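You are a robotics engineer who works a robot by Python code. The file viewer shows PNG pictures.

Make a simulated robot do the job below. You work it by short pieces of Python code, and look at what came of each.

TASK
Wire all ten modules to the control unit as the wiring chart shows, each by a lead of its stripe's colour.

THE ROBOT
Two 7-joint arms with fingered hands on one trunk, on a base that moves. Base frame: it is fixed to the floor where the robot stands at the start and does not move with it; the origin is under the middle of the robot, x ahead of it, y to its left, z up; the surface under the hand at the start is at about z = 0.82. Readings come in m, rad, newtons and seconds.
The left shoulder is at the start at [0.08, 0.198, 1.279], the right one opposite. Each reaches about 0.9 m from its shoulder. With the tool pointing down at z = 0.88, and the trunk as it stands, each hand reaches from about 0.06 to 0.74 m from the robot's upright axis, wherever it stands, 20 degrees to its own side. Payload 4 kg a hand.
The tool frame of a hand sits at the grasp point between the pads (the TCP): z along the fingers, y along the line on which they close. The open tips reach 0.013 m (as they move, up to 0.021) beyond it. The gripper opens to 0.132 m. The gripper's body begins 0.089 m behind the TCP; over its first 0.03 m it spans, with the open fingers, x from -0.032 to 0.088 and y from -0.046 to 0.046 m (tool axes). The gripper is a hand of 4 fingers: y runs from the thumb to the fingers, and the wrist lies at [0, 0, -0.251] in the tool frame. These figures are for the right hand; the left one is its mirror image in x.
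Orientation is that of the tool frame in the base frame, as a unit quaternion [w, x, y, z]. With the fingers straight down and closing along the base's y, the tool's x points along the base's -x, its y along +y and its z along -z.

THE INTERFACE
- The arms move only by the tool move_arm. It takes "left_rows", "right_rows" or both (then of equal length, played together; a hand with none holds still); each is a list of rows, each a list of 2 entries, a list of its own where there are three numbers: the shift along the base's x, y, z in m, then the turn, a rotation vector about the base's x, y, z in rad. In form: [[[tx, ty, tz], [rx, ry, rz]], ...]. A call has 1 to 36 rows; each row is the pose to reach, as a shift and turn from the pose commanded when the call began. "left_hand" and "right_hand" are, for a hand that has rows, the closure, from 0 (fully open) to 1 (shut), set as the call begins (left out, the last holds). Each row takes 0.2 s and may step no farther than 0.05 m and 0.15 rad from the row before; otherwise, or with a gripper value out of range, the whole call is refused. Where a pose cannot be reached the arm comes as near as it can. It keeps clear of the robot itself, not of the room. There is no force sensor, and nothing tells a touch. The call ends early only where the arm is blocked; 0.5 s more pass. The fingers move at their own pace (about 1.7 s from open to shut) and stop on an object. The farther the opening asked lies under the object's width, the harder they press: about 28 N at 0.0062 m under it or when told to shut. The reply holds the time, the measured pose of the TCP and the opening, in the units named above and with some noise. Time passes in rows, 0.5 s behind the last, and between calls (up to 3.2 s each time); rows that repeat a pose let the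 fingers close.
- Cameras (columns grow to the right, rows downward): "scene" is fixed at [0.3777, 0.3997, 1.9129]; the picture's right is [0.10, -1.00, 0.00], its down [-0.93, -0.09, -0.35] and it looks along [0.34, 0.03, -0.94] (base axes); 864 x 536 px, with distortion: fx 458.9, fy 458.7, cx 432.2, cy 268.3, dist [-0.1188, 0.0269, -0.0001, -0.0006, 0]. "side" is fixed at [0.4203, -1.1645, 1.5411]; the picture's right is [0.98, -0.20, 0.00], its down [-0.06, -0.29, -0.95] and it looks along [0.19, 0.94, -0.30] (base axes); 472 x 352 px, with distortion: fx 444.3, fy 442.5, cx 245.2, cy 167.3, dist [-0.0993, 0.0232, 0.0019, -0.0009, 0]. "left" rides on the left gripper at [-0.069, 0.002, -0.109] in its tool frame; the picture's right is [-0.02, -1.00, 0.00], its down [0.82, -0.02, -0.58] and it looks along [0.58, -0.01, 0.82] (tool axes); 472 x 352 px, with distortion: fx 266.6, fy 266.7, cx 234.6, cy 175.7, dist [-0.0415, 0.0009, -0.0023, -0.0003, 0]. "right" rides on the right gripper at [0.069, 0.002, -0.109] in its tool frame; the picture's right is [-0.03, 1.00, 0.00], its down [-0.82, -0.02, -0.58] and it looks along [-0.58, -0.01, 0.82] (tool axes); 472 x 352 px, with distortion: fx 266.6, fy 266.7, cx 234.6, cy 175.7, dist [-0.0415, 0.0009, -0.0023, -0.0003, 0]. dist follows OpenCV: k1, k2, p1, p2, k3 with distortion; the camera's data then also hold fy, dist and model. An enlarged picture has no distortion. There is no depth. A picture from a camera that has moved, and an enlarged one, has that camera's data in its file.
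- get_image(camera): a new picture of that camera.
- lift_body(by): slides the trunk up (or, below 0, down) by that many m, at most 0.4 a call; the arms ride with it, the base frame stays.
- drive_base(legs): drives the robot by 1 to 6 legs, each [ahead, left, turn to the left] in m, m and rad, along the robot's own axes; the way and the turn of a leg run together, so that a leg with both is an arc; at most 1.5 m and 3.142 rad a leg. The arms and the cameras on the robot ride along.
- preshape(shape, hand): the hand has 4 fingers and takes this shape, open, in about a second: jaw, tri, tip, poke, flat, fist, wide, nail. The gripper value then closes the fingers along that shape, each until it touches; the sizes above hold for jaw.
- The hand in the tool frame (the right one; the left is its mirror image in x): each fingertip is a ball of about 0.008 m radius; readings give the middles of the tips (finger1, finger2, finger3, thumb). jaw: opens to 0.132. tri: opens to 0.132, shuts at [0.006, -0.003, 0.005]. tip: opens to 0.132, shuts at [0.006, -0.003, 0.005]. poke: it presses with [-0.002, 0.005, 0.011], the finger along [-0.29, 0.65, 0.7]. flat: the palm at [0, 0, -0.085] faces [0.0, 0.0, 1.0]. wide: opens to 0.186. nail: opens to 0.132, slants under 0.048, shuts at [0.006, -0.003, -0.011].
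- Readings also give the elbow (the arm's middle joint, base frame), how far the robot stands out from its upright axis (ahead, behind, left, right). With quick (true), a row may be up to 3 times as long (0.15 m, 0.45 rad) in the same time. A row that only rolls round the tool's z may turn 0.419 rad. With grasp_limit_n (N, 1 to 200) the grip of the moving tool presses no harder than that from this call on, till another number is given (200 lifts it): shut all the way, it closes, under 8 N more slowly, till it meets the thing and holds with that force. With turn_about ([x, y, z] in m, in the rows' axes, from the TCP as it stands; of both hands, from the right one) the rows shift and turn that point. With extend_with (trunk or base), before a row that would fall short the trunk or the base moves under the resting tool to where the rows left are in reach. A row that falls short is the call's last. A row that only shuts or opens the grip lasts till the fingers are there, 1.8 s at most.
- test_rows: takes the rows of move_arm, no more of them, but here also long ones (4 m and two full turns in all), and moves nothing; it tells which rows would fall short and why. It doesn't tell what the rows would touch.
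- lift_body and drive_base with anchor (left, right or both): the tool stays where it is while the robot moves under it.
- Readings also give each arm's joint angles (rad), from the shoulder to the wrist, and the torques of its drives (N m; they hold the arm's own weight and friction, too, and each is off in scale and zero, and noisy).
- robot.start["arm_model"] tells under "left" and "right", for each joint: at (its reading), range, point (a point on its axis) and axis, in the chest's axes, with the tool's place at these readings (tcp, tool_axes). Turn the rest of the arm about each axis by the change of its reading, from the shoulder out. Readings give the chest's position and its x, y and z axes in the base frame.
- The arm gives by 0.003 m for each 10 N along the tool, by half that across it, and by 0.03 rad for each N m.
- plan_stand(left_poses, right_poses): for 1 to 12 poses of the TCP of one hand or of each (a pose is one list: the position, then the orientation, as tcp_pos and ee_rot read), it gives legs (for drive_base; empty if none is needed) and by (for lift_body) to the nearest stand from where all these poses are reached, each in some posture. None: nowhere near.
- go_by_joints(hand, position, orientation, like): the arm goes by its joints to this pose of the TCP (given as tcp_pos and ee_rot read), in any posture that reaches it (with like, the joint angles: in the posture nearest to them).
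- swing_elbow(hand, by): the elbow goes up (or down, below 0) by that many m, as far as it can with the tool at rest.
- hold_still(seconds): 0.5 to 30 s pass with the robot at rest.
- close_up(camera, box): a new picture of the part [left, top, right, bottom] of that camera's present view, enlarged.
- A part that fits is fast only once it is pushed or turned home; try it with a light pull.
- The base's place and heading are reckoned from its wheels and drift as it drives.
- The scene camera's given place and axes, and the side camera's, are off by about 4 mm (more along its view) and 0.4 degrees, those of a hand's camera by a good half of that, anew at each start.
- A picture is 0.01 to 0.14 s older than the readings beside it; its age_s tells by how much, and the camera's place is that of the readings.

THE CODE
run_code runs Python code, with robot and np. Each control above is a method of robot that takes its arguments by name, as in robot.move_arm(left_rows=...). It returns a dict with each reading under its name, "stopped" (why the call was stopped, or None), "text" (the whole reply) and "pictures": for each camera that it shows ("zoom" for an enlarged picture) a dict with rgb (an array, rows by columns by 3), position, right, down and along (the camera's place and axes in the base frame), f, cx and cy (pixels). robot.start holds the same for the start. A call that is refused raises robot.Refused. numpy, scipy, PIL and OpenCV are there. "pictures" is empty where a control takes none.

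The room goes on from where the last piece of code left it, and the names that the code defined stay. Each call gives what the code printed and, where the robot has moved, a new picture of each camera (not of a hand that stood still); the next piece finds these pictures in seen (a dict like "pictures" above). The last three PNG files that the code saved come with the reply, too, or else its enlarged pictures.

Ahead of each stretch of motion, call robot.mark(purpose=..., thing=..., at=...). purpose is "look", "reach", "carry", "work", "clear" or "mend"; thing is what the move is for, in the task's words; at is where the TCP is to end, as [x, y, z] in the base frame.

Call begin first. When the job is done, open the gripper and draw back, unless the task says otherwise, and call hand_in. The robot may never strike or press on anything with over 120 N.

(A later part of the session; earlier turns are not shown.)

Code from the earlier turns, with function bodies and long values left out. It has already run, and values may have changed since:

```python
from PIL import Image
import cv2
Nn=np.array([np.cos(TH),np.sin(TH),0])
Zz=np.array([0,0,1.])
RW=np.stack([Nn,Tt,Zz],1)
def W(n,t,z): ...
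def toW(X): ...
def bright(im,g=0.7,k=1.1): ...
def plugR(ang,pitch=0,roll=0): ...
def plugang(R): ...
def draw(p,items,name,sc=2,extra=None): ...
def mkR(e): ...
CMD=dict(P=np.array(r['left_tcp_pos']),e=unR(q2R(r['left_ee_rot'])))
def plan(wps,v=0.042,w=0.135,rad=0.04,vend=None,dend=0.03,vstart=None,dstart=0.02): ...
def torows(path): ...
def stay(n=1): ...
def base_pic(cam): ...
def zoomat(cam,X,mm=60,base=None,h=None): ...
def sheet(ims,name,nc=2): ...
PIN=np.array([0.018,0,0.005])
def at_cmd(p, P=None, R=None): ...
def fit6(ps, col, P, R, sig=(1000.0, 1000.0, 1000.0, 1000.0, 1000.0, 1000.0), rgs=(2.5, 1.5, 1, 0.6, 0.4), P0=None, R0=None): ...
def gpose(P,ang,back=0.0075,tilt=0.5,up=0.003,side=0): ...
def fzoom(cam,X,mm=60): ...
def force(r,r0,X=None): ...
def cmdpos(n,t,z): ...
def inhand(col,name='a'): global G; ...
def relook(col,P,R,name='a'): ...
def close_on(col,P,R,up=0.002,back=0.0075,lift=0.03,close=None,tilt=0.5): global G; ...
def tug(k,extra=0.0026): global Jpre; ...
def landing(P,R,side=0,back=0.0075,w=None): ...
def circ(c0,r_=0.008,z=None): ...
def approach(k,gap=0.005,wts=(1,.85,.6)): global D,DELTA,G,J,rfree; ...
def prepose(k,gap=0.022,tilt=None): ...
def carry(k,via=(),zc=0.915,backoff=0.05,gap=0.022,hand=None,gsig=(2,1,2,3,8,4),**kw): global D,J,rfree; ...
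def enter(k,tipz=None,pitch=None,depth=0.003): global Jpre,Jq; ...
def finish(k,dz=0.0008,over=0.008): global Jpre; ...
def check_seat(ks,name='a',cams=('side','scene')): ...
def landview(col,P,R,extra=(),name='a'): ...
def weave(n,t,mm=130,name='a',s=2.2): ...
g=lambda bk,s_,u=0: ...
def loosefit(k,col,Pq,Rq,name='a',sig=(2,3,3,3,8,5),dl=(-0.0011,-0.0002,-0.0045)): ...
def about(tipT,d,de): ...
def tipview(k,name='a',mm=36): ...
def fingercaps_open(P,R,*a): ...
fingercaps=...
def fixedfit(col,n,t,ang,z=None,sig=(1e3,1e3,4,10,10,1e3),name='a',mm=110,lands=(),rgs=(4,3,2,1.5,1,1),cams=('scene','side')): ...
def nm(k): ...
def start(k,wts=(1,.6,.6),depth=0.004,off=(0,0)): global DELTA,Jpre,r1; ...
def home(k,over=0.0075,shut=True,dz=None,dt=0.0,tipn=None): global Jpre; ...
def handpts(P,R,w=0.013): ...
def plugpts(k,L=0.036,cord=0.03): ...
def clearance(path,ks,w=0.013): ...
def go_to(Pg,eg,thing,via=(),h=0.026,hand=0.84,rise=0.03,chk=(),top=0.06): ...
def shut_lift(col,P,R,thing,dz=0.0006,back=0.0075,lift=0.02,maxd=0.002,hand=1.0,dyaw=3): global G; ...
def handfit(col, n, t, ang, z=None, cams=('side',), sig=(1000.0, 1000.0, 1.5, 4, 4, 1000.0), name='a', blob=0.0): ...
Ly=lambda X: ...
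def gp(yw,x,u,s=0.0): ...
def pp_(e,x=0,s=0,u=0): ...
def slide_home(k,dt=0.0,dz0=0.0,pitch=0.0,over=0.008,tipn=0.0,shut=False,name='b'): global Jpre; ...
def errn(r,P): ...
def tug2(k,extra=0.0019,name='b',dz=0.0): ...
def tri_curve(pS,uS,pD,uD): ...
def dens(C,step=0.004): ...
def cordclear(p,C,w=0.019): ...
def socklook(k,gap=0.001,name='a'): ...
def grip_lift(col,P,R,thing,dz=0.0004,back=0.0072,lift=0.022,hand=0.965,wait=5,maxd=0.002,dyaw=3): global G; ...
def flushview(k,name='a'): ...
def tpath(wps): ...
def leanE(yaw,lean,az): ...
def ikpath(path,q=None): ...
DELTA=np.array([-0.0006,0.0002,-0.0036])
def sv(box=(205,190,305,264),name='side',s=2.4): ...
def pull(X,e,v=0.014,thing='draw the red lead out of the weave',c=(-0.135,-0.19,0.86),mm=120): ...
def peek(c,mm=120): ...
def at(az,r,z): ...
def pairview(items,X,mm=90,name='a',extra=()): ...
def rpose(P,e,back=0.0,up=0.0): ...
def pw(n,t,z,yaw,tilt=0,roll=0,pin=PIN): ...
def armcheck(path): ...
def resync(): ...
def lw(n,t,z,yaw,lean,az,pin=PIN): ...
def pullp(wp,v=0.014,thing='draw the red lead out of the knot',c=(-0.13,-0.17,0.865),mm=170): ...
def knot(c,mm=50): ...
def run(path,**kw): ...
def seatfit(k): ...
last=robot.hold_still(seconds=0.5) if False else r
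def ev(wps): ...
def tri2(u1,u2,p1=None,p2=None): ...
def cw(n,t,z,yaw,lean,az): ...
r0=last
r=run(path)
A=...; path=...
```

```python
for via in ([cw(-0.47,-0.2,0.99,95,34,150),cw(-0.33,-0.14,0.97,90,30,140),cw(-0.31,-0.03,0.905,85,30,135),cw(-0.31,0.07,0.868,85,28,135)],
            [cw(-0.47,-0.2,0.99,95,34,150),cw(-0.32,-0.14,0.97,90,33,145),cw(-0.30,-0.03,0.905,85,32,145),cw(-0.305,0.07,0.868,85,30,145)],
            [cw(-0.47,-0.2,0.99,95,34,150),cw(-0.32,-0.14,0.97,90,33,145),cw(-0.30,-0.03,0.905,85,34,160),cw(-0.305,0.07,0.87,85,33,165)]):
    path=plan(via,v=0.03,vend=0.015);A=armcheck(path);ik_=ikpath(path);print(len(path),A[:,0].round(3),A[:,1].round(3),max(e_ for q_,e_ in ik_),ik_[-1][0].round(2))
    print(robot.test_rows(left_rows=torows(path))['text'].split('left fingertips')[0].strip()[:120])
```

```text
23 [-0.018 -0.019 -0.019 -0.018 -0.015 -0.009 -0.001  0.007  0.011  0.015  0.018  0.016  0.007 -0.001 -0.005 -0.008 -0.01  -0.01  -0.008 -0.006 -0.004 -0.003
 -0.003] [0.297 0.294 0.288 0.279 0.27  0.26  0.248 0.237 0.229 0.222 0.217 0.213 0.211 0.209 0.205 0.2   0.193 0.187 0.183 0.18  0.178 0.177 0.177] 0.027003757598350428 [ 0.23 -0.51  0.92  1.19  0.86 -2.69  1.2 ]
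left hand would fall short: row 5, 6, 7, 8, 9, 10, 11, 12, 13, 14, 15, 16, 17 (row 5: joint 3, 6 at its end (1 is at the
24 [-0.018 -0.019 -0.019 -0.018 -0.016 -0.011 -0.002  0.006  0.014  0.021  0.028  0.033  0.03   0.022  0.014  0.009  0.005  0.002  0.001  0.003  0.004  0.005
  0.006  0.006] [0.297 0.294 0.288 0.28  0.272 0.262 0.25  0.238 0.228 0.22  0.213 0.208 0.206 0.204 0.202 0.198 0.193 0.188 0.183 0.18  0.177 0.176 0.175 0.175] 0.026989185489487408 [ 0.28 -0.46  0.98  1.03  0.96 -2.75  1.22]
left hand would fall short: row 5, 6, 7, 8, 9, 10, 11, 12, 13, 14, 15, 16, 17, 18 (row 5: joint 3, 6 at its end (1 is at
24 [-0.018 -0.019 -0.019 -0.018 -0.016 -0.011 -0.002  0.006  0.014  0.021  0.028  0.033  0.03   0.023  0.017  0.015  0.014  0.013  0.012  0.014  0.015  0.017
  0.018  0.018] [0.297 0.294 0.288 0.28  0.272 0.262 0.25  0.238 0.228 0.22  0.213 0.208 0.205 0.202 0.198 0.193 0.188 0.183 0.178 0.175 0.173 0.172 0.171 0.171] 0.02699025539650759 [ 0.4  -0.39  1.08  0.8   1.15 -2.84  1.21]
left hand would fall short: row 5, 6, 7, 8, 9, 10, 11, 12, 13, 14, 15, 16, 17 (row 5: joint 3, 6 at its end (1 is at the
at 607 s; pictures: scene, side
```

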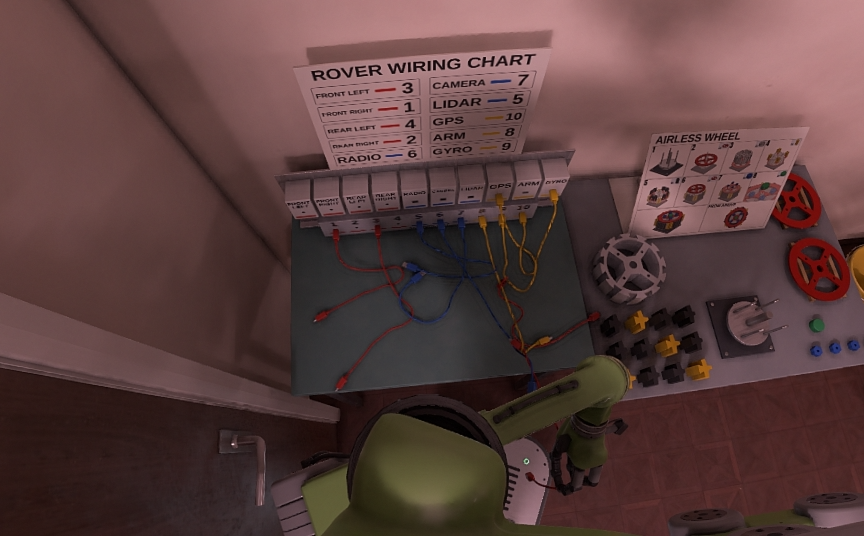

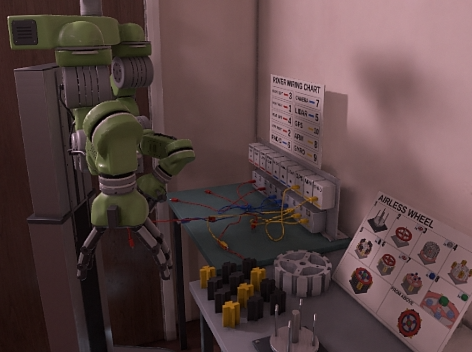

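```python
for via in ([cw(-0.48,-0.23,0.98,95,20,160),cw(-0.33,-0.18,0.965,90,9,150),cw(-0.285,-0.06,0.90,85,19,135),cw(-0.295,0.07,0.866,85,24,135)],
            [cw(-0.48,-0.23,0.975,95,20,160),cw(-0.33,-0.18,0.955,90,10,140),cw(-0.28,-0.07,0.89,85,19,125),cw(-0.29,0.07,0.866,85,25,125)]):
    path=plan(via,v=0.03,vend=0.015);A=armcheck(path);ik_=ikpath(path);print(len(path),A[:,0].round(3),A[:,1].round(3),max(e_ for q_,e_ in ik_),min(q_[5] for q_,e_ in ik_),ik_[-1][0].round(2))
    t_=robot.test_rows(left_rows=torows(path))['text'].split('left fingertips')[0].strip()[:120];print(t_)
    if 'every' in t_: break
```

```text
25 [-0.017 -0.018 -0.018 -0.017 -0.016 -0.013 -0.01  -0.01  -0.012 -0.012 -0.009 -0.006 -0.003 -0.002  0.001  0.005  0.008  0.009  0.01   0.012  0.015  0.018
  0.019  0.021  0.021] [0.297 0.295 0.292 0.287 0.281 0.274 0.267 0.26  0.253 0.245 0.236 0.228 0.22  0.214 0.209 0.203 0.198 0.194 0.189 0.185 0.183 0.182 0.181 0.18  0.18 ] 0.0001632066727831327 -2.84234 [ 0.27 -0.35  0.6   1.45  0.97 -2.79  1.24]
every row is in reach
at 607 s; pictures: scene, side
```

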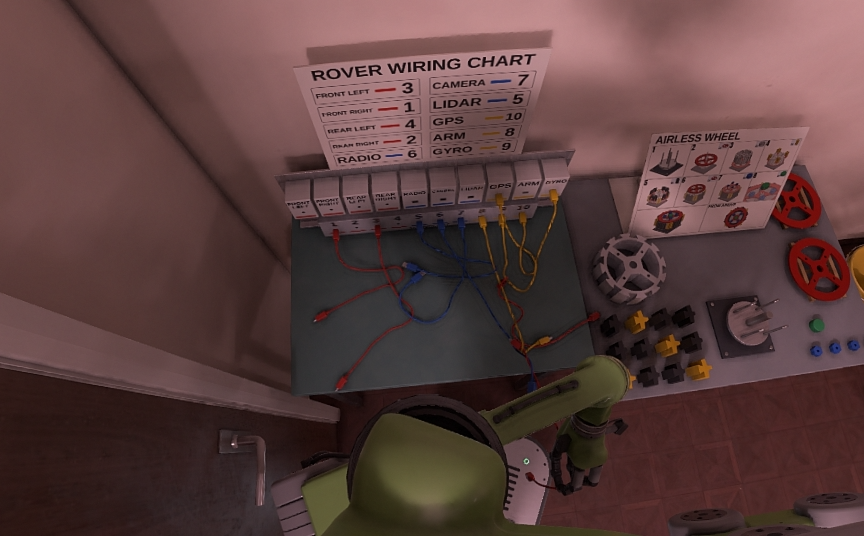

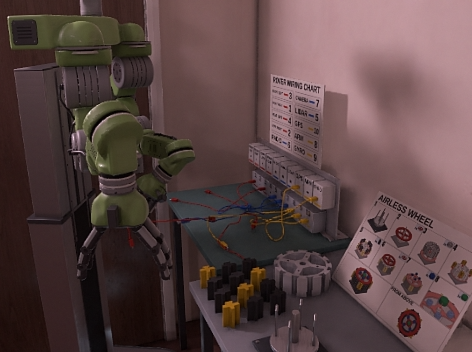

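```python
path=plan([cw(-0.48,-0.23,0.98,95,20,160),cw(-0.34,-0.17,0.965,90,10,150),cw(-0.305,-0.09,0.915,86,18,135)],v=0.03);A=armcheck(path);print(A[-1].round(3))
robot.mark(purpose='mend',thing='lay the red lead on the table',at=path[-1,:3].tolist())
r=run(path);print(r['left_fingertips'])
peek((-0.29,-0.12,0.87),280)
```

```text
[-0.     0.207 -0.148]
t 610.9 stop None W [-0.3031 -0.0902  0.9244] e [84.7  11.61 13.7 ] err mm [0.68 1.8  0.6 ] w 0.0 q [-0.148, -0.599, 1.339, 0.918, 0.979, -2.569, 1.557] cz 1.4119
[[-0.0185, 0.0063, 0.0056], [0.0185, 0.0044, 0.0051], [0.0183, -0.0027, 0.0045], [-0.0182, -0.0013, 0.004]]
at 612 s; pictures: scene, left, side, b.png, c.png
```

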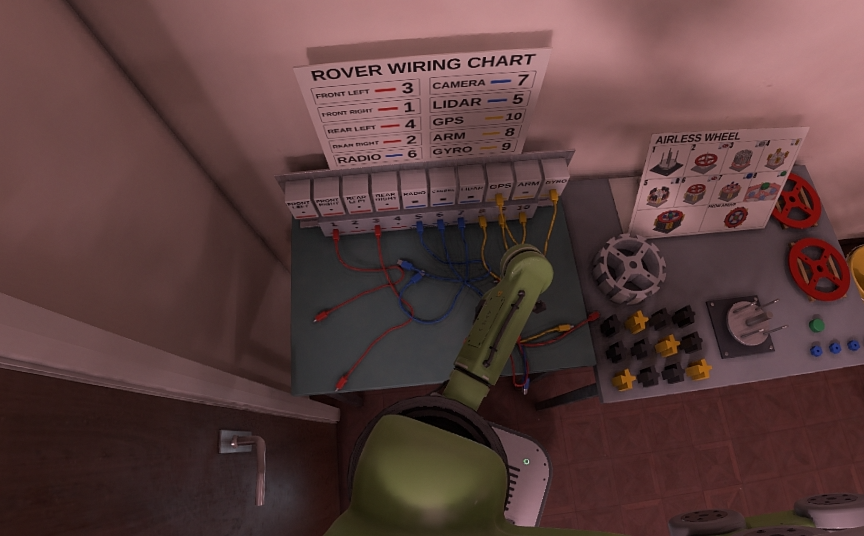

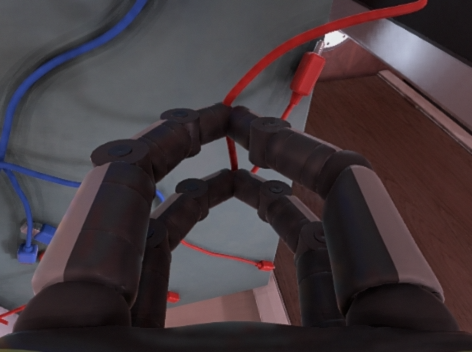

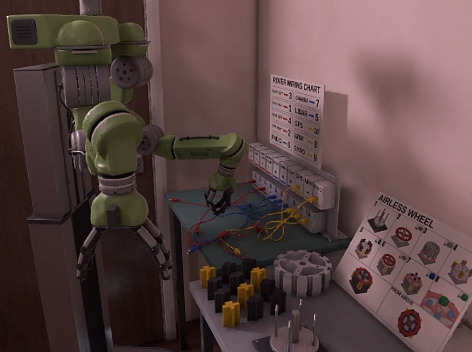

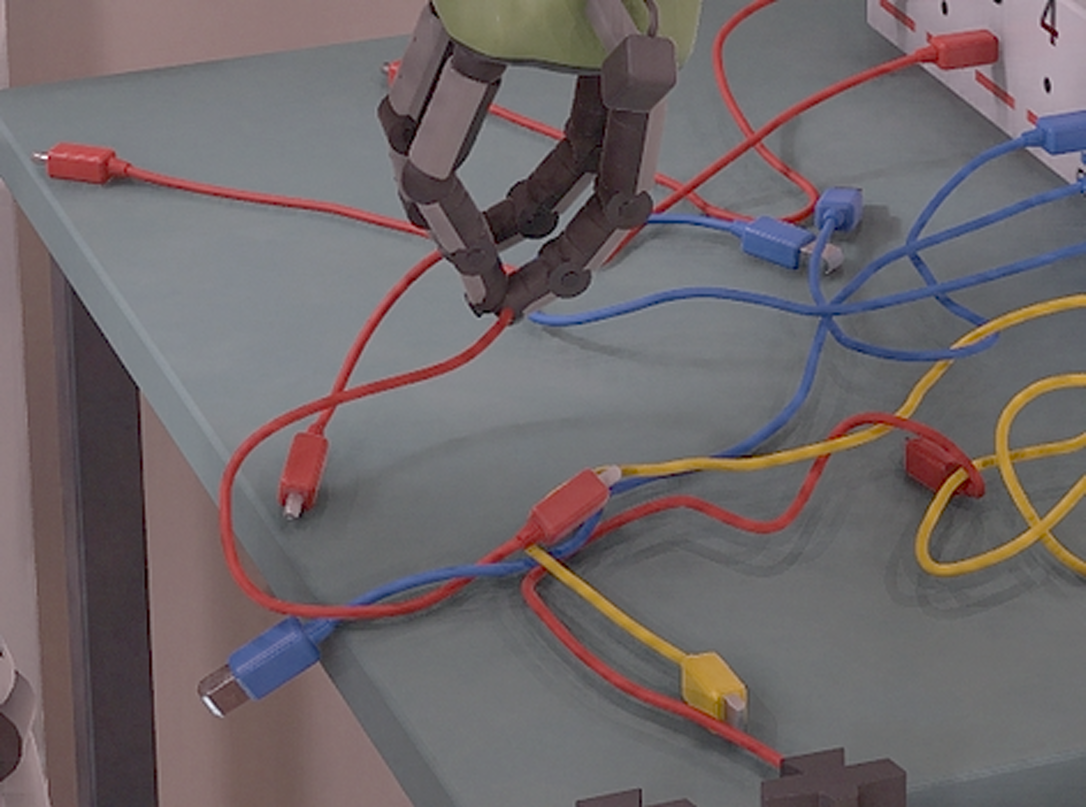

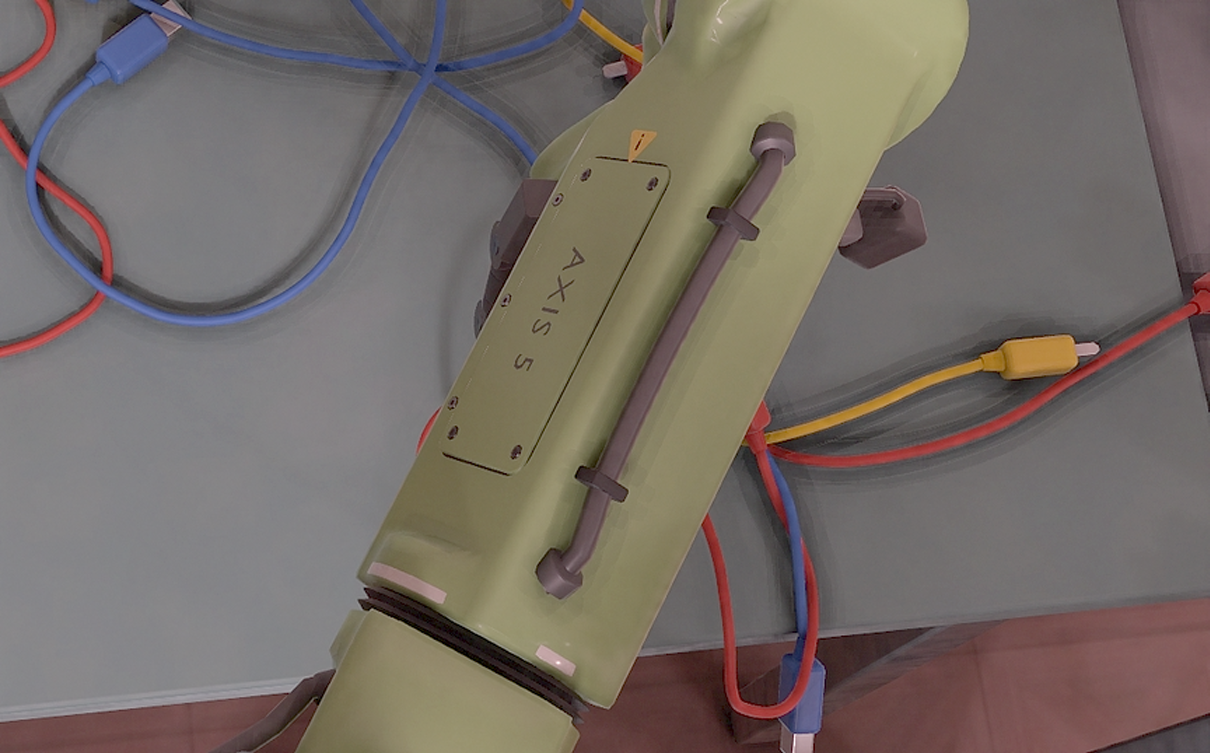

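```python
path=plan([cw(-0.29,-0.02,0.893,85,21,135),cw(-0.29,0.065,0.866,85,23,135)],v=0.028,vend=0.015);A=armcheck(path);print(A[:,0].round(3))
robot.mark(purpose='mend',thing='lay the red lead on the table',at=path[-1,:3].tolist())
r=run(path);print(r['left_fingertips'])
peek((-0.30,-0.08,0.86),280)
```

```text
[-0.015 -0.015 -0.015 -0.014 -0.013 -0.011 -0.01  -0.008 -0.007 -0.006]
t 614.3 stop None W [-0.2866  0.0639  0.8752] e [82.87 14.63 17.69] err mm [1.82 1.3  0.58] w 0.0 q [0.265, -0.579, 1.079, 1.093, 0.723, -2.47, 1.019] cz 1.4076
[[-0.0185, 0.0063, 0.0056], [0.0185, 0.0044, 0.0051], [0.0187, -0.0036, 0.0059], [-0.0182, -0.0013, 0.004]]
at 615 s; pictures: scene, left, side, b.png, c.png
```

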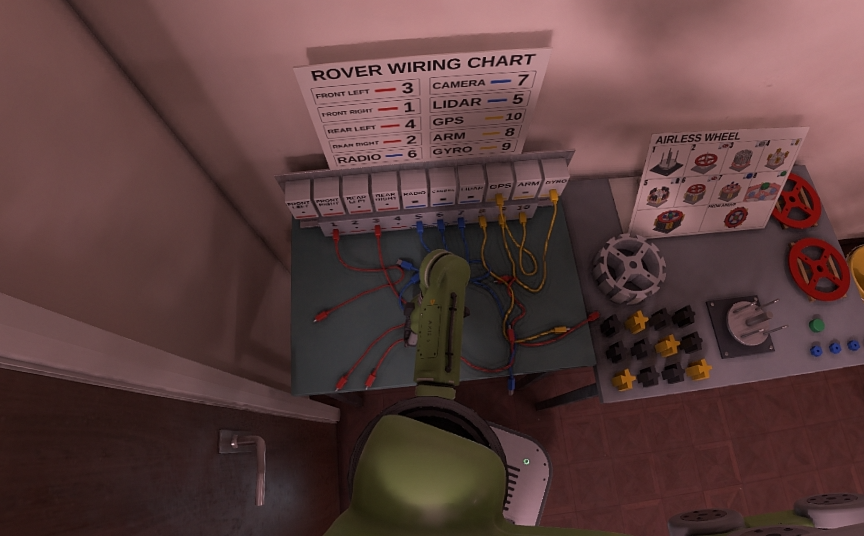

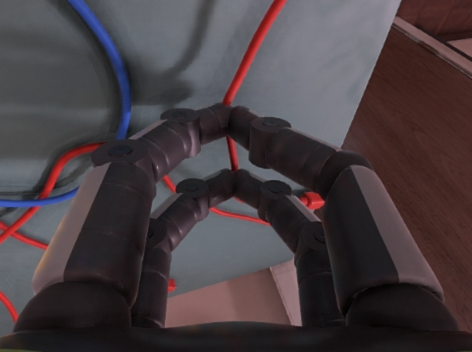

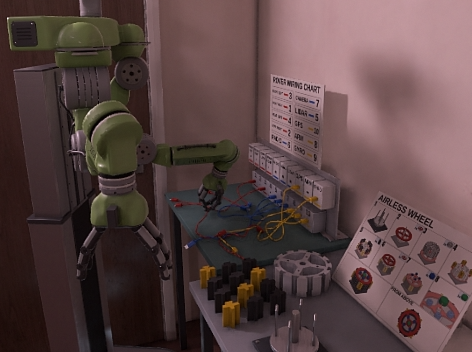

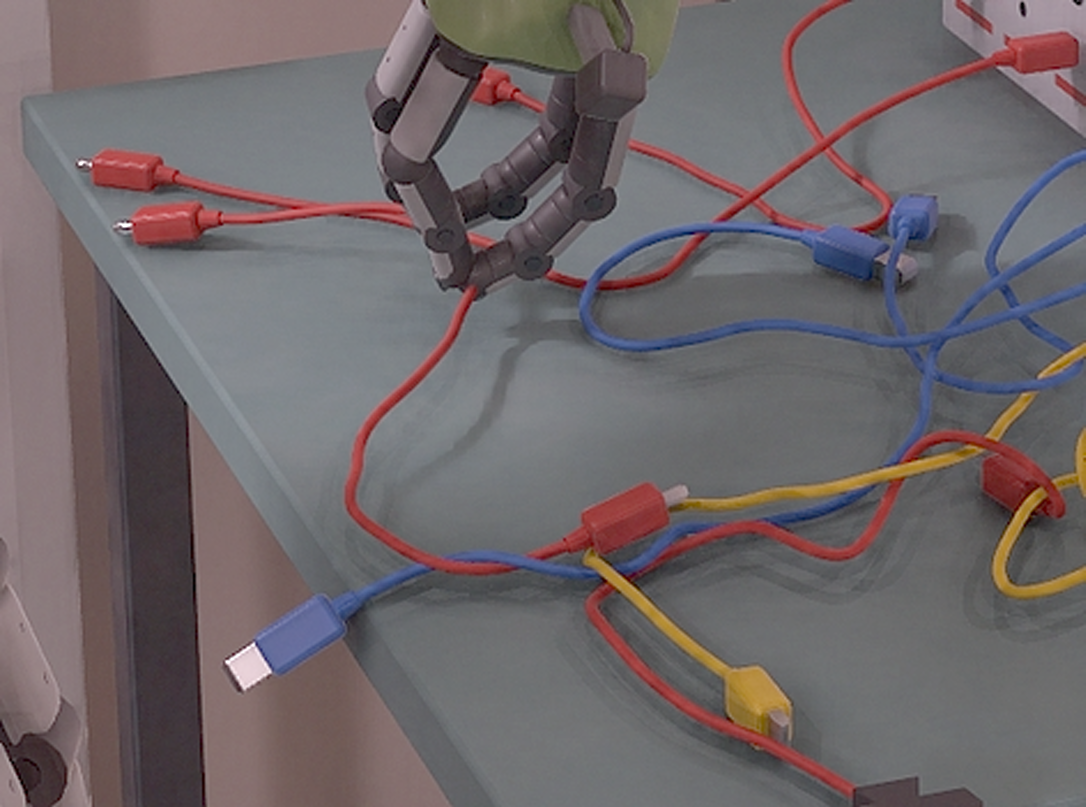

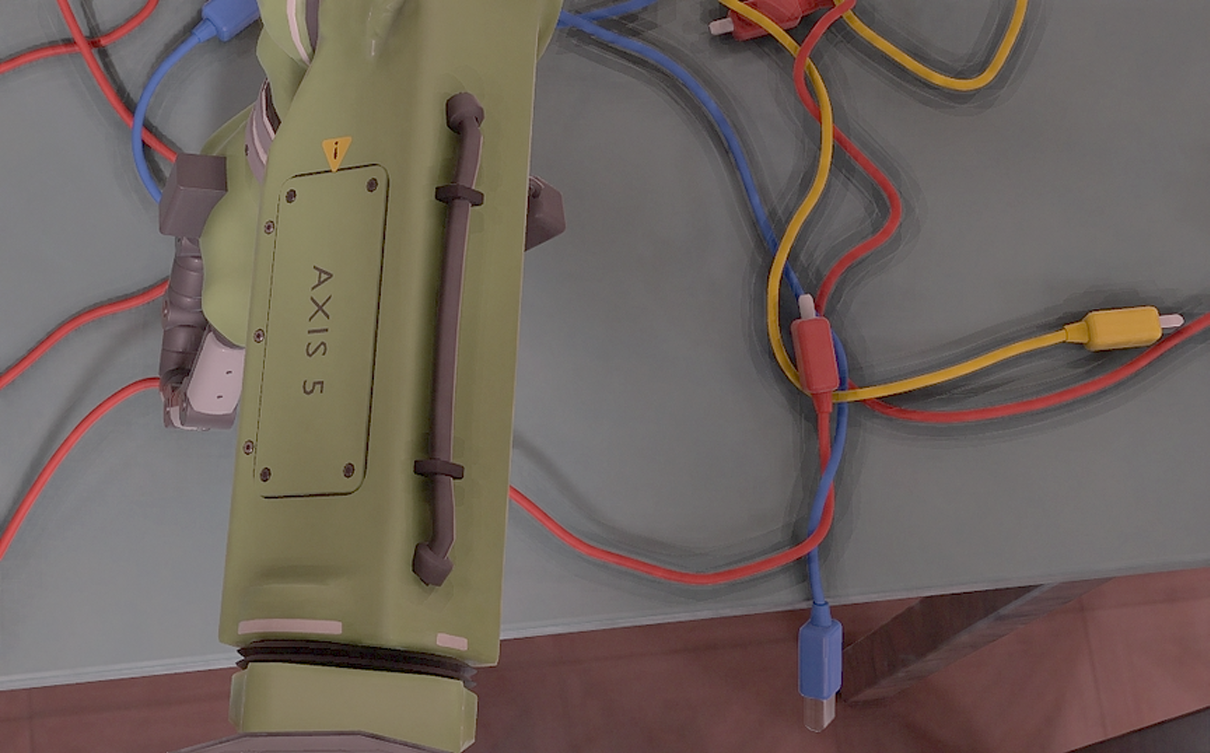

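```python
path=plan([cw(-0.252,0.075,0.868,78,14,135)],v=0.02);print(armcheck(path)[-1].round(3))
robot.mark(purpose='mend',thing='lay the red lead on the table',at=path[-1,:3].tolist())
run(path)
P,R=fixedfit('r',-0.285,-0.16,3,z=0.866,sig=(1e3,1e3,1e3,20,25,1e3),rgs=(6,4,3,2,1.5,1,1))
```

```text
[ 0.002  0.165 -0.147]
t 616.8 stop None W [-0.2514  0.0725  0.8778] e [77.11  7.83 11.5 ] err mm [-0.29 -0.77  0.88] w 0.0 q [0.379, -0.525, 0.993, 1.196, 0.695, -2.332, 0.693] cz 1.4076
[-0.262  -0.1681  0.8507] [ -6.7  -7.6 -26.8] {'med': 1.03, 'n': 73, 'sd': [0.39, 0.51, 0.27, 2.51, 1.24, 1.98]}
at 617 s; pictures: scene, left, side, a.png
```

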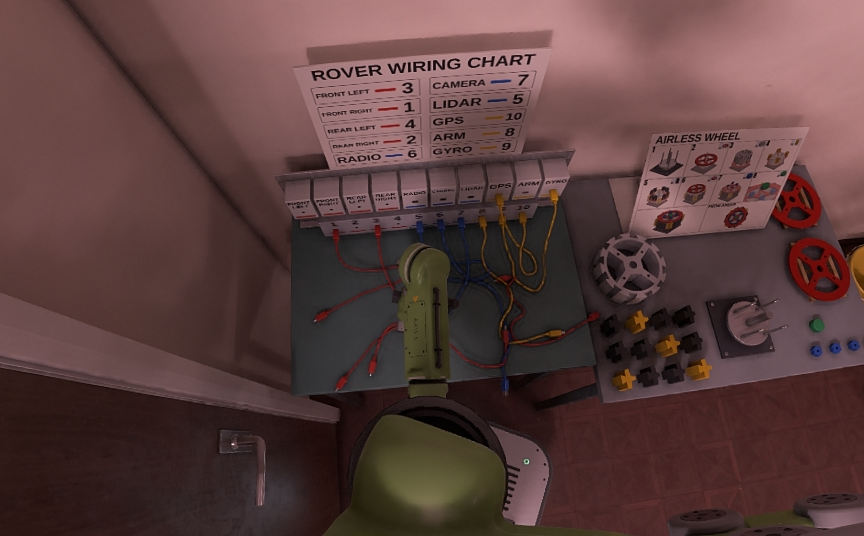

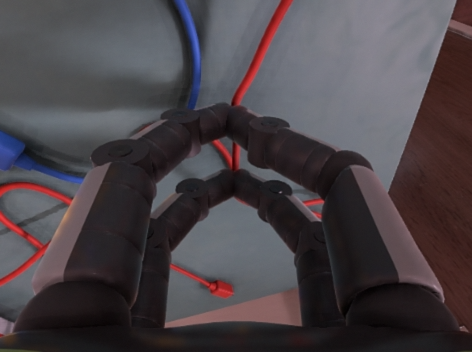

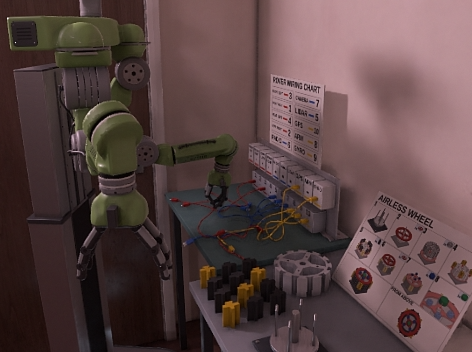

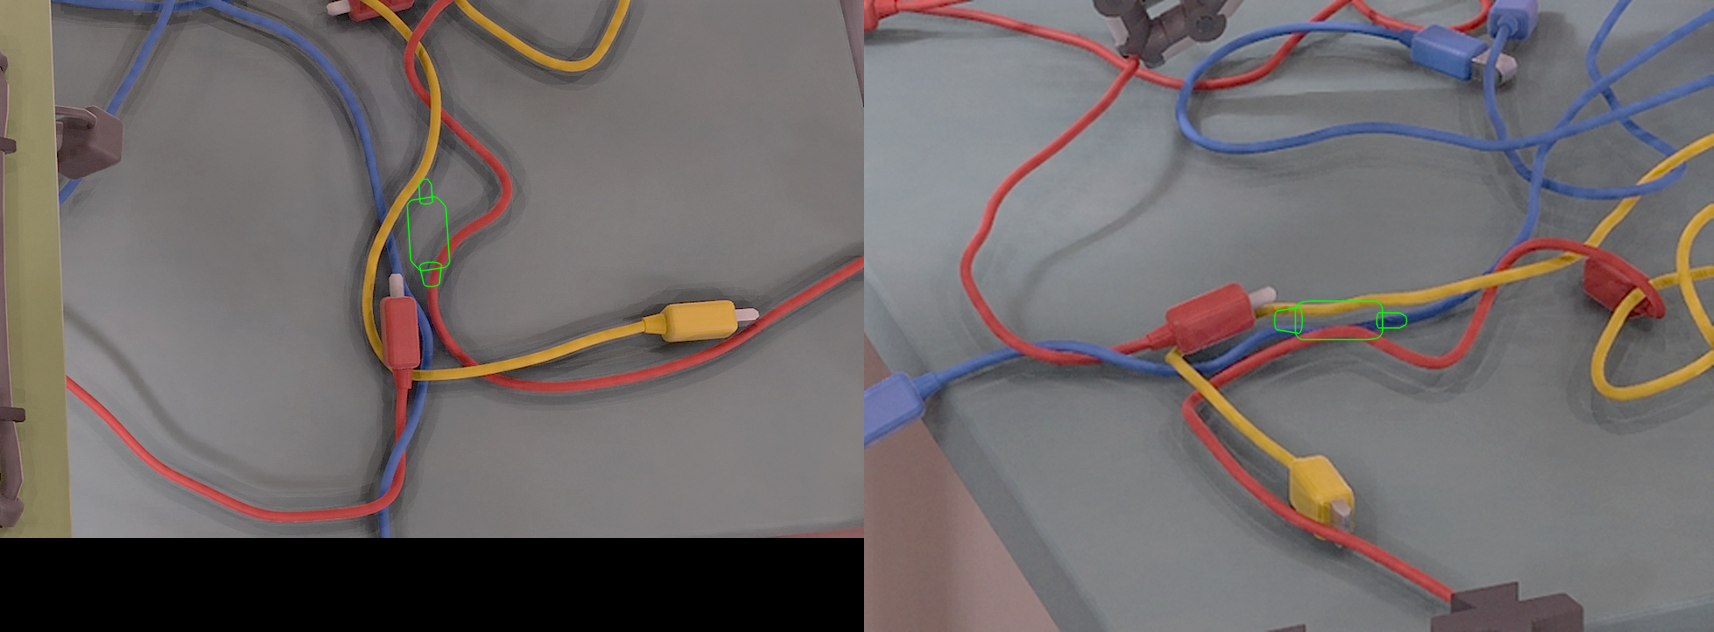

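```python
def fit2(col,n,t,z,yaw,pitch=0,roll=0,sig=(1e3,1e3,1e3,25,25,1e3),name='a',mm=110,rgs=(4,3,2,1.5,1,1),cams=('scene','side'),lands=()):
    P=W(n,t,z);pp=[fzoom(c,P,70) for c in cams]
    P,R,inf=fit6(pp,col,P,plugR(yaw,pitch,roll),sig=sig,rgs=rgs);print(toW(P),plugang(R).round(1),inf)
    ims=[];global PV;PV=[]
    for c in ('scene','side'):
        p=fzoom(c,P-0.015*R[:,0],mm);p['rgb']=bright(p['rgb'],.7);ex=[];PV.append(p)
        for bk,sd in lands: ex+=[circ(t_) for t_ in landing(P,R,side=sd,back=bk,w=0.019)]
        ims.append(draw(p,[(col,P,R)],None,1.0 if c=='scene' else 1.8,ex))
    h=max(i.shape[0] for i in ims);Image.fromarray(np.concatenate([np.pad(i,((0,h-i.shape[0]),(0,0),(0,0))) for i in ims],1)).save(name+'.png');return P,R
def pick2(u1,u2): return tri2(np.array(u1,float),(np.array(u2,float)-[864,0])/1.8,PV[0],PV[1])
wp=cw(-0.235,0.05,0.925,62,12,135)
robot.mark(purpose='clear',thing='the red lead',at=wp[0].tolist())
run(np.r_[stay(2),plan([(CMD['P']+0.025*Zz,CMD['e']),wp],v=0.03)],hand=0.85)
P,R=fit2('r',-0.30,-0.15,0.866,0,15,mm=160)
```

```text
t 619.4 stop None W [-0.2335  0.0493  0.934 ] e [61.81  3.9  11.41] err mm [0.75 0.84 0.04] w 0.0185 q [0.326, -0.545, 1.154, 1.187, 0.881, -2.55, 0.618] cz 1.4075
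[-0.2948 -0.1541  0.8248] [ 3.7 19.7 -7.3] {'med': 0.47, 'n': 127, 'sd': [0.15, 0.07, 0.19, 1.02, 1.14, 0.46]}
at 619 s; pictures: scene, left, side, a.png
```

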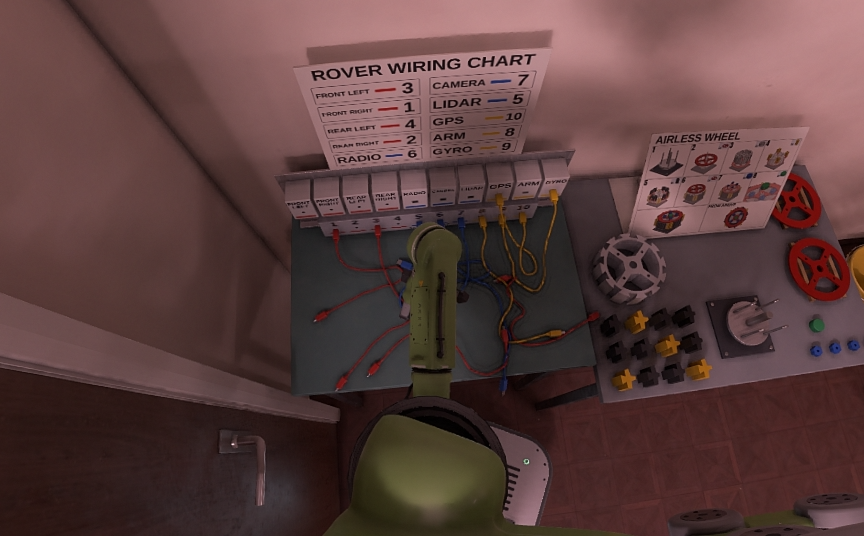

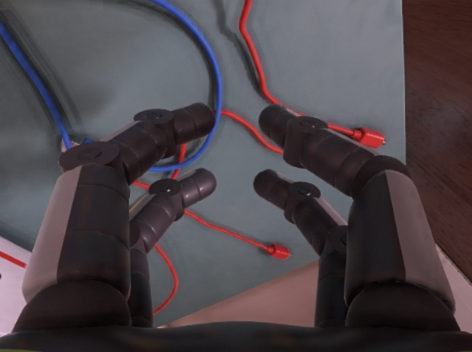

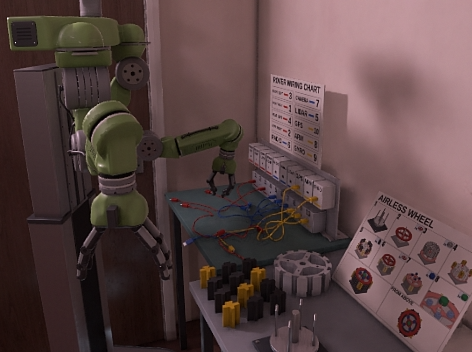

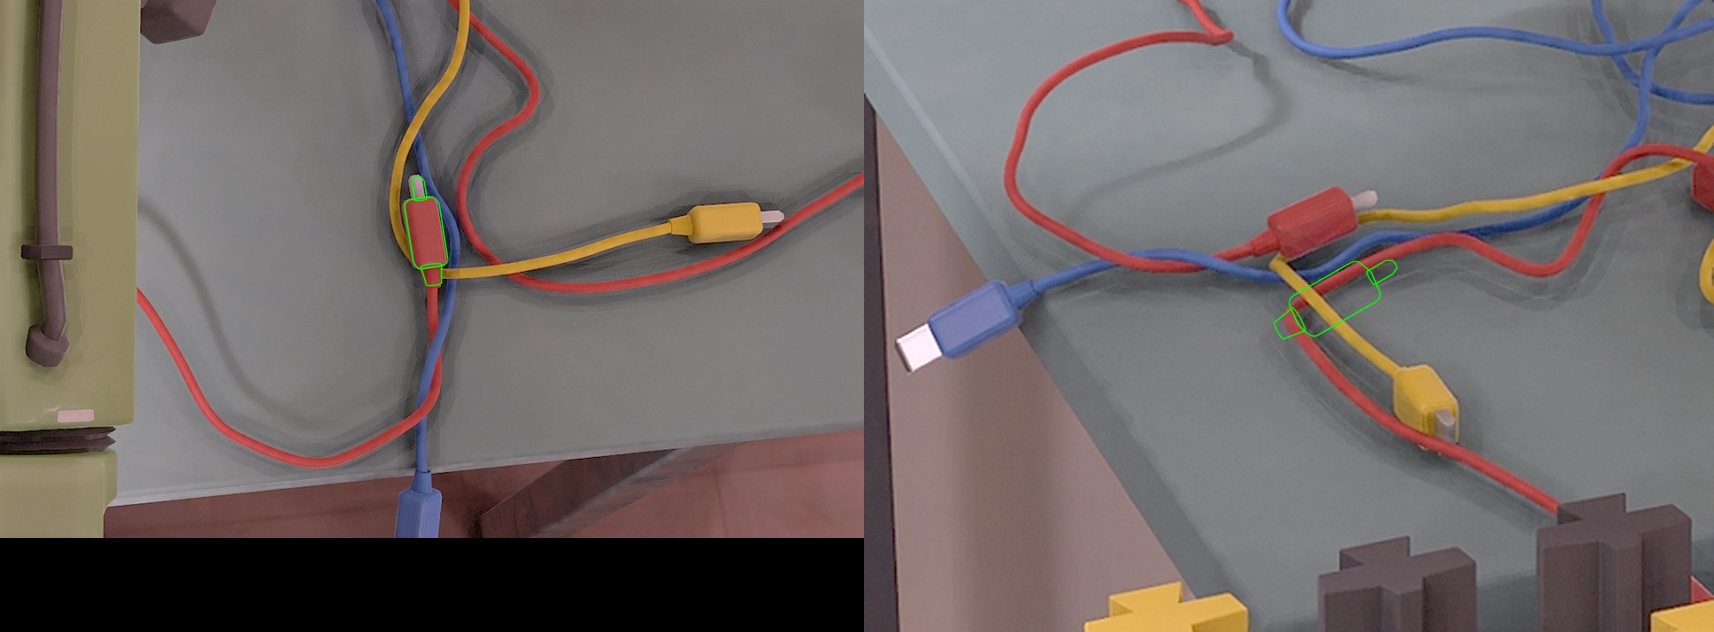

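```python
c_,err=pick2((426,233),(1312,222));print(c_,err)
P,R=fit2('r',*c_,5,15,rgs=(2,1.5,1,1),lands=[(0.0075,0)])
```

```text
[-0.3003 -0.1494  0.8512] 0.0
[-0.3003 -0.1493  0.8512] [ 2.2 13.5 -3.9] {'med': 0.63, 'n': 166, 'sd': [0.13, 0.07, 0.14, 0.94, 0.75, 0.41]}
at 619 s; pictures: a.png
```

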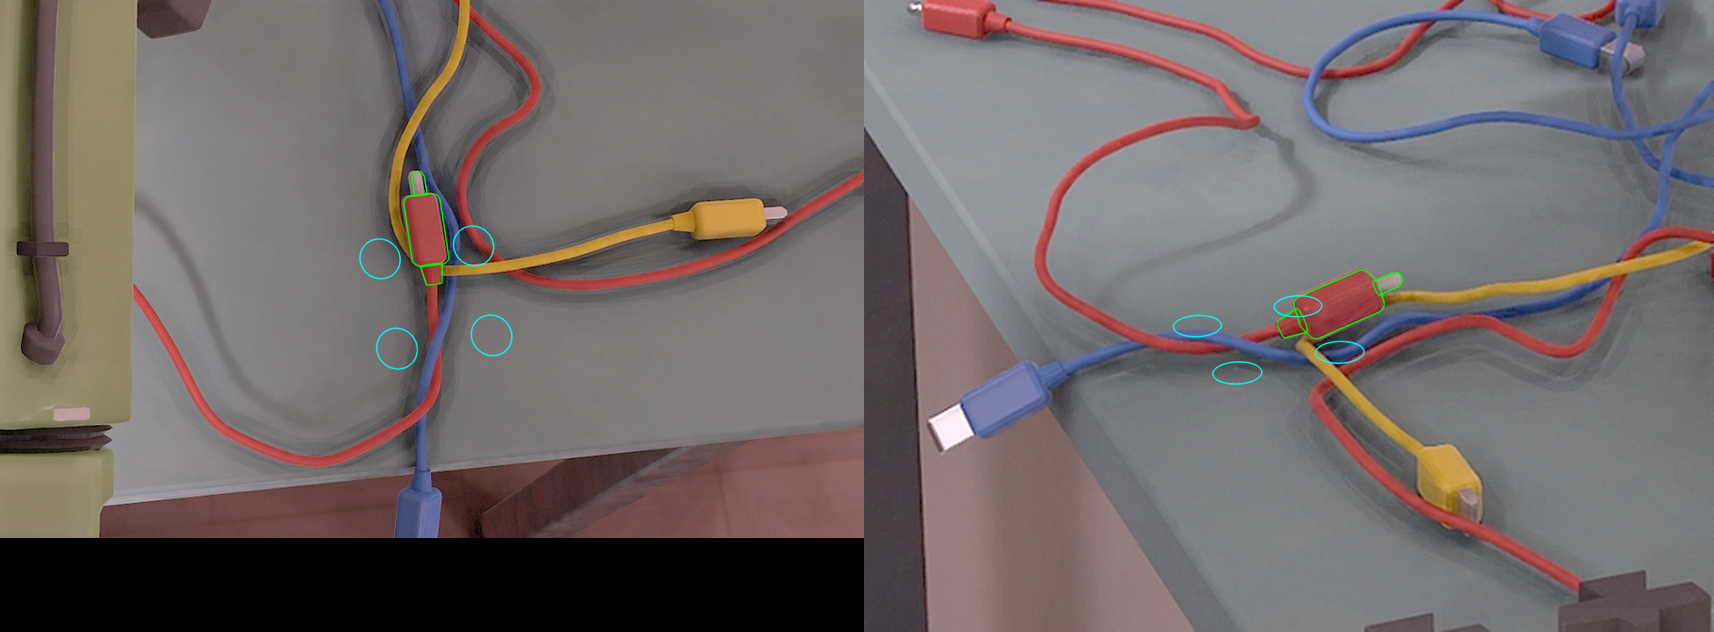

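```python
Pc=cmdpos(*toW(P));Pg,eg=gpose(Pc-0.0075*np.sin(np.radians(13.5))*Zz,2.5,back=0.007,tilt=4,up=0.0025)
wps=[pw(-0.24,-0.08,0.95,25,2,5),(Pg+0.06*Zz,eg),(Pg+0.026*Zz,eg)]
path=plan(wps,rad=0.05,vend=0.015);A=armcheck(path);print(len(path),A[:,0].round(3),A[:,1].round(3))
robot.mark(purpose='reach',thing='red plug for port 4',at=Pg.tolist())
run(path,hand=0.85)
def hfit(col,P,R,cams=('side',),sig=(1e3,1e3,1.5,6,6,1e3),name='a',rgs=(4,3,2,1.5,1,1)):
    Pt=CMD['P']+RW@DELTA;Rt=mkR(CMD['e']);b=at_cmd(base_pic('left'),Pt,Rt);pa=at_cmd(zoomat('left',P,65,b),Pt,Rt);w_=last['left_width']/2+0.008
    pa['mask']=[(c0,r_) for c0,r_,s_,x_ in fingercaps(Pt,Rt,w_,w_)]
    pp=[pa]+[fzoom(c,P,70) for c in cams];P,R,inf=fit6(pp,col,P,R,sig=sig,rgs=rgs);print(toW(P),plugang(R).round(1),inf)
    sheet([cv2.resize(draw(p,[(col,P,R)],None,1.5),(708,528)) for p in pp],name);Pc=P-RW@DELTA
    print('pinch in plug',(R.T@(Pg+mkR(eg)@PIN-Pc)*1e3).round(2));return Pc,R
Pq,Rq=hfit('r',P,R)
```

```text
12 [-0.005 -0.009 -0.014 -0.016 -0.015 -0.015 -0.017 -0.017 -0.015 -0.012 -0.01  -0.01 ] [0.169 0.173 0.18  0.188 0.196 0.203 0.212 0.221 0.228 0.228 0.227 0.227]
t 622.7 stop None W [-0.3258 -0.1502  0.8855] e [2.51 4.28 0.06] err mm [-0.15  0.86  0.68] w 0.0185 q [-0.356, -0.604, 0.829, 1.534, 0.672, -2.115, -0.003] cz 1.4076
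[-0.2992 -0.1459  0.8492] [ 2.7 12.6 -2.1] {'med': 0.38, 'n': 210, 'sd': [0.12, 0.03, 0.12, 0.39, 0.7, 0.17]}
pinch in plug [-7.45 -3.48  4.42]
at 623 s; pictures: scene, left, side, a.png
```

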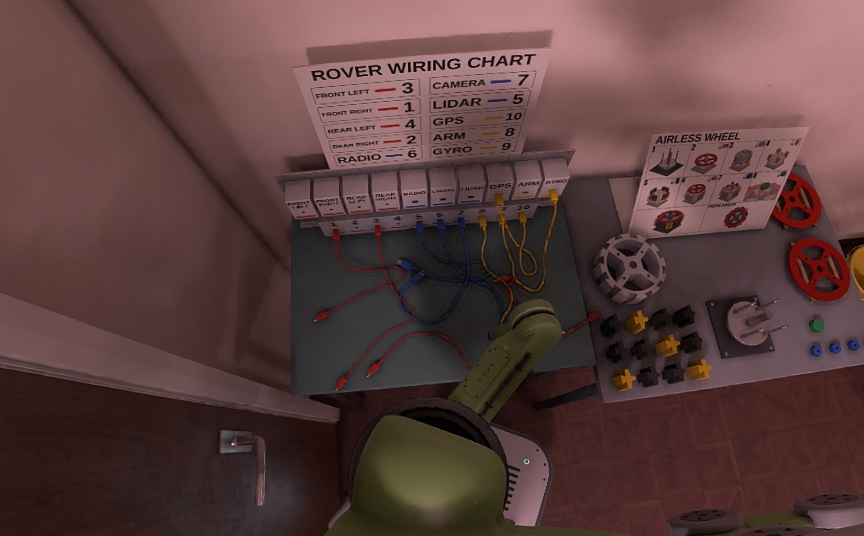

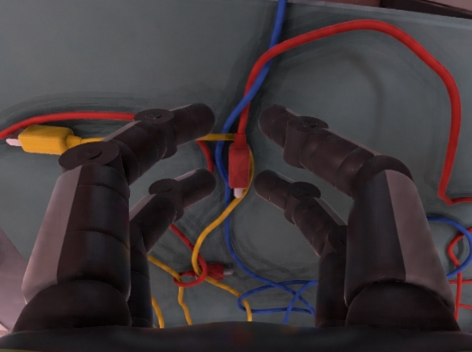

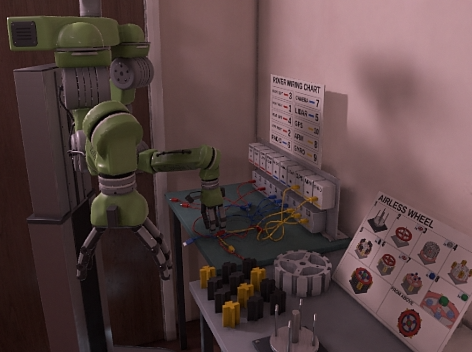

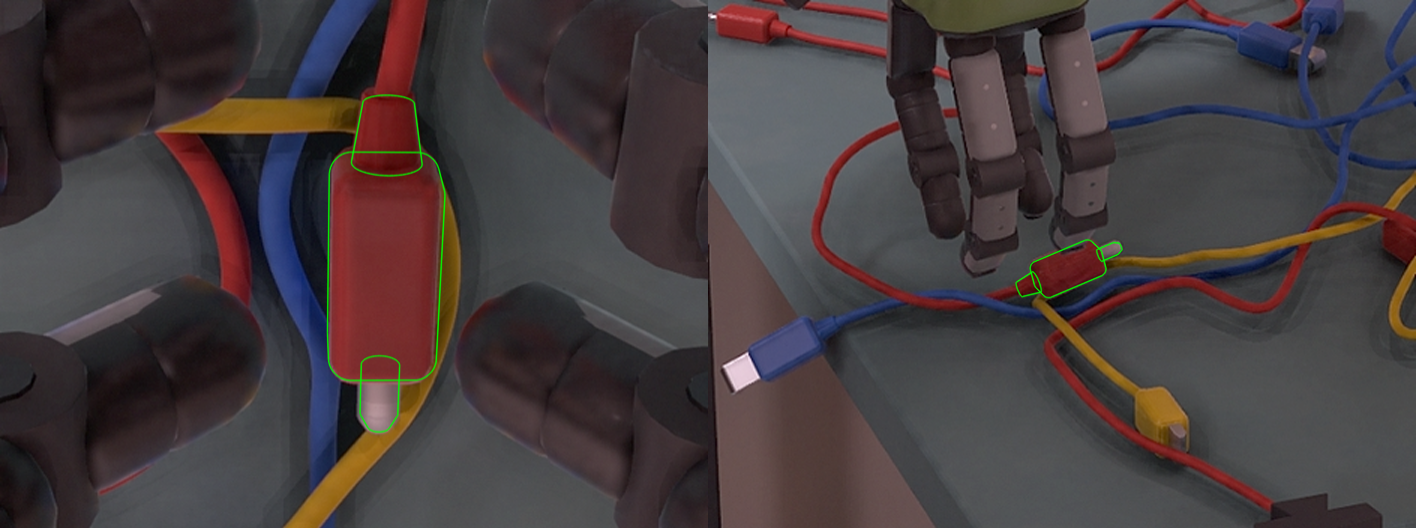

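```python
eg=np.array([2.7,4,0.]);Pg=Pq+Rq@np.array([-0.007,0,0.0025])-mkR(eg)@PIN
robot.mark(purpose='reach',thing='red plug for port 4',at=Pg.tolist())
run(plan([(Pg+0.012*Zz,eg),(Pg,eg)],v=0.012,rad=0.008))
G=((mkR(eg).T@(Pq-Pg))*[1,0,1],mkR(eg).T@Rq)
robot.mark(purpose='carry',thing='red plug to port 4',at=(Pg+0.04*Zz).tolist())
r=run(np.r_[stay(5),plan([(Pg+0.045*Zz+0.01*Nn,eg)],v=0.015)],hand=0.98);inhand('r')
peek((-0.32,-0.13,0.87),200)
```

```text
t 624.0 stop None W [-0.3237 -0.1468  0.8567] e [2.51 4.28 0.06] err mm [ 1.24  0.93 -0.21] w 0.0185 q [-0.344, -0.576, 0.759, 1.504, 0.613, -2.007, -0.072] cz 1.4076
t 627.2 stop None W [-0.3136 -0.1474  0.9028] e [ 2.51  4.27 -0.05] err mm [1.32 0.35 0.89] w 0.0066 q [-0.321, -0.609, 0.883, 1.527, 0.71, -2.176, -0.003] cz 1.4075
G [26.15 -0.07  7.16] ypr [ 1.48 15.56  1.42] {'med': 0.69, 'n': 87, 'sd': [0.52, 0.05, 0.59, 0.64, 2.2, 0.14]} [[-0.0181, 0.0085, 0.0034], [0.018, 0.0106, 0.0055], [0.0185, -0.011, 0.0048], [-0.0186, -0.0071, 0.0041]]
at 627 s; pictures: scene, left, side, a.png, b.png, c.png
```

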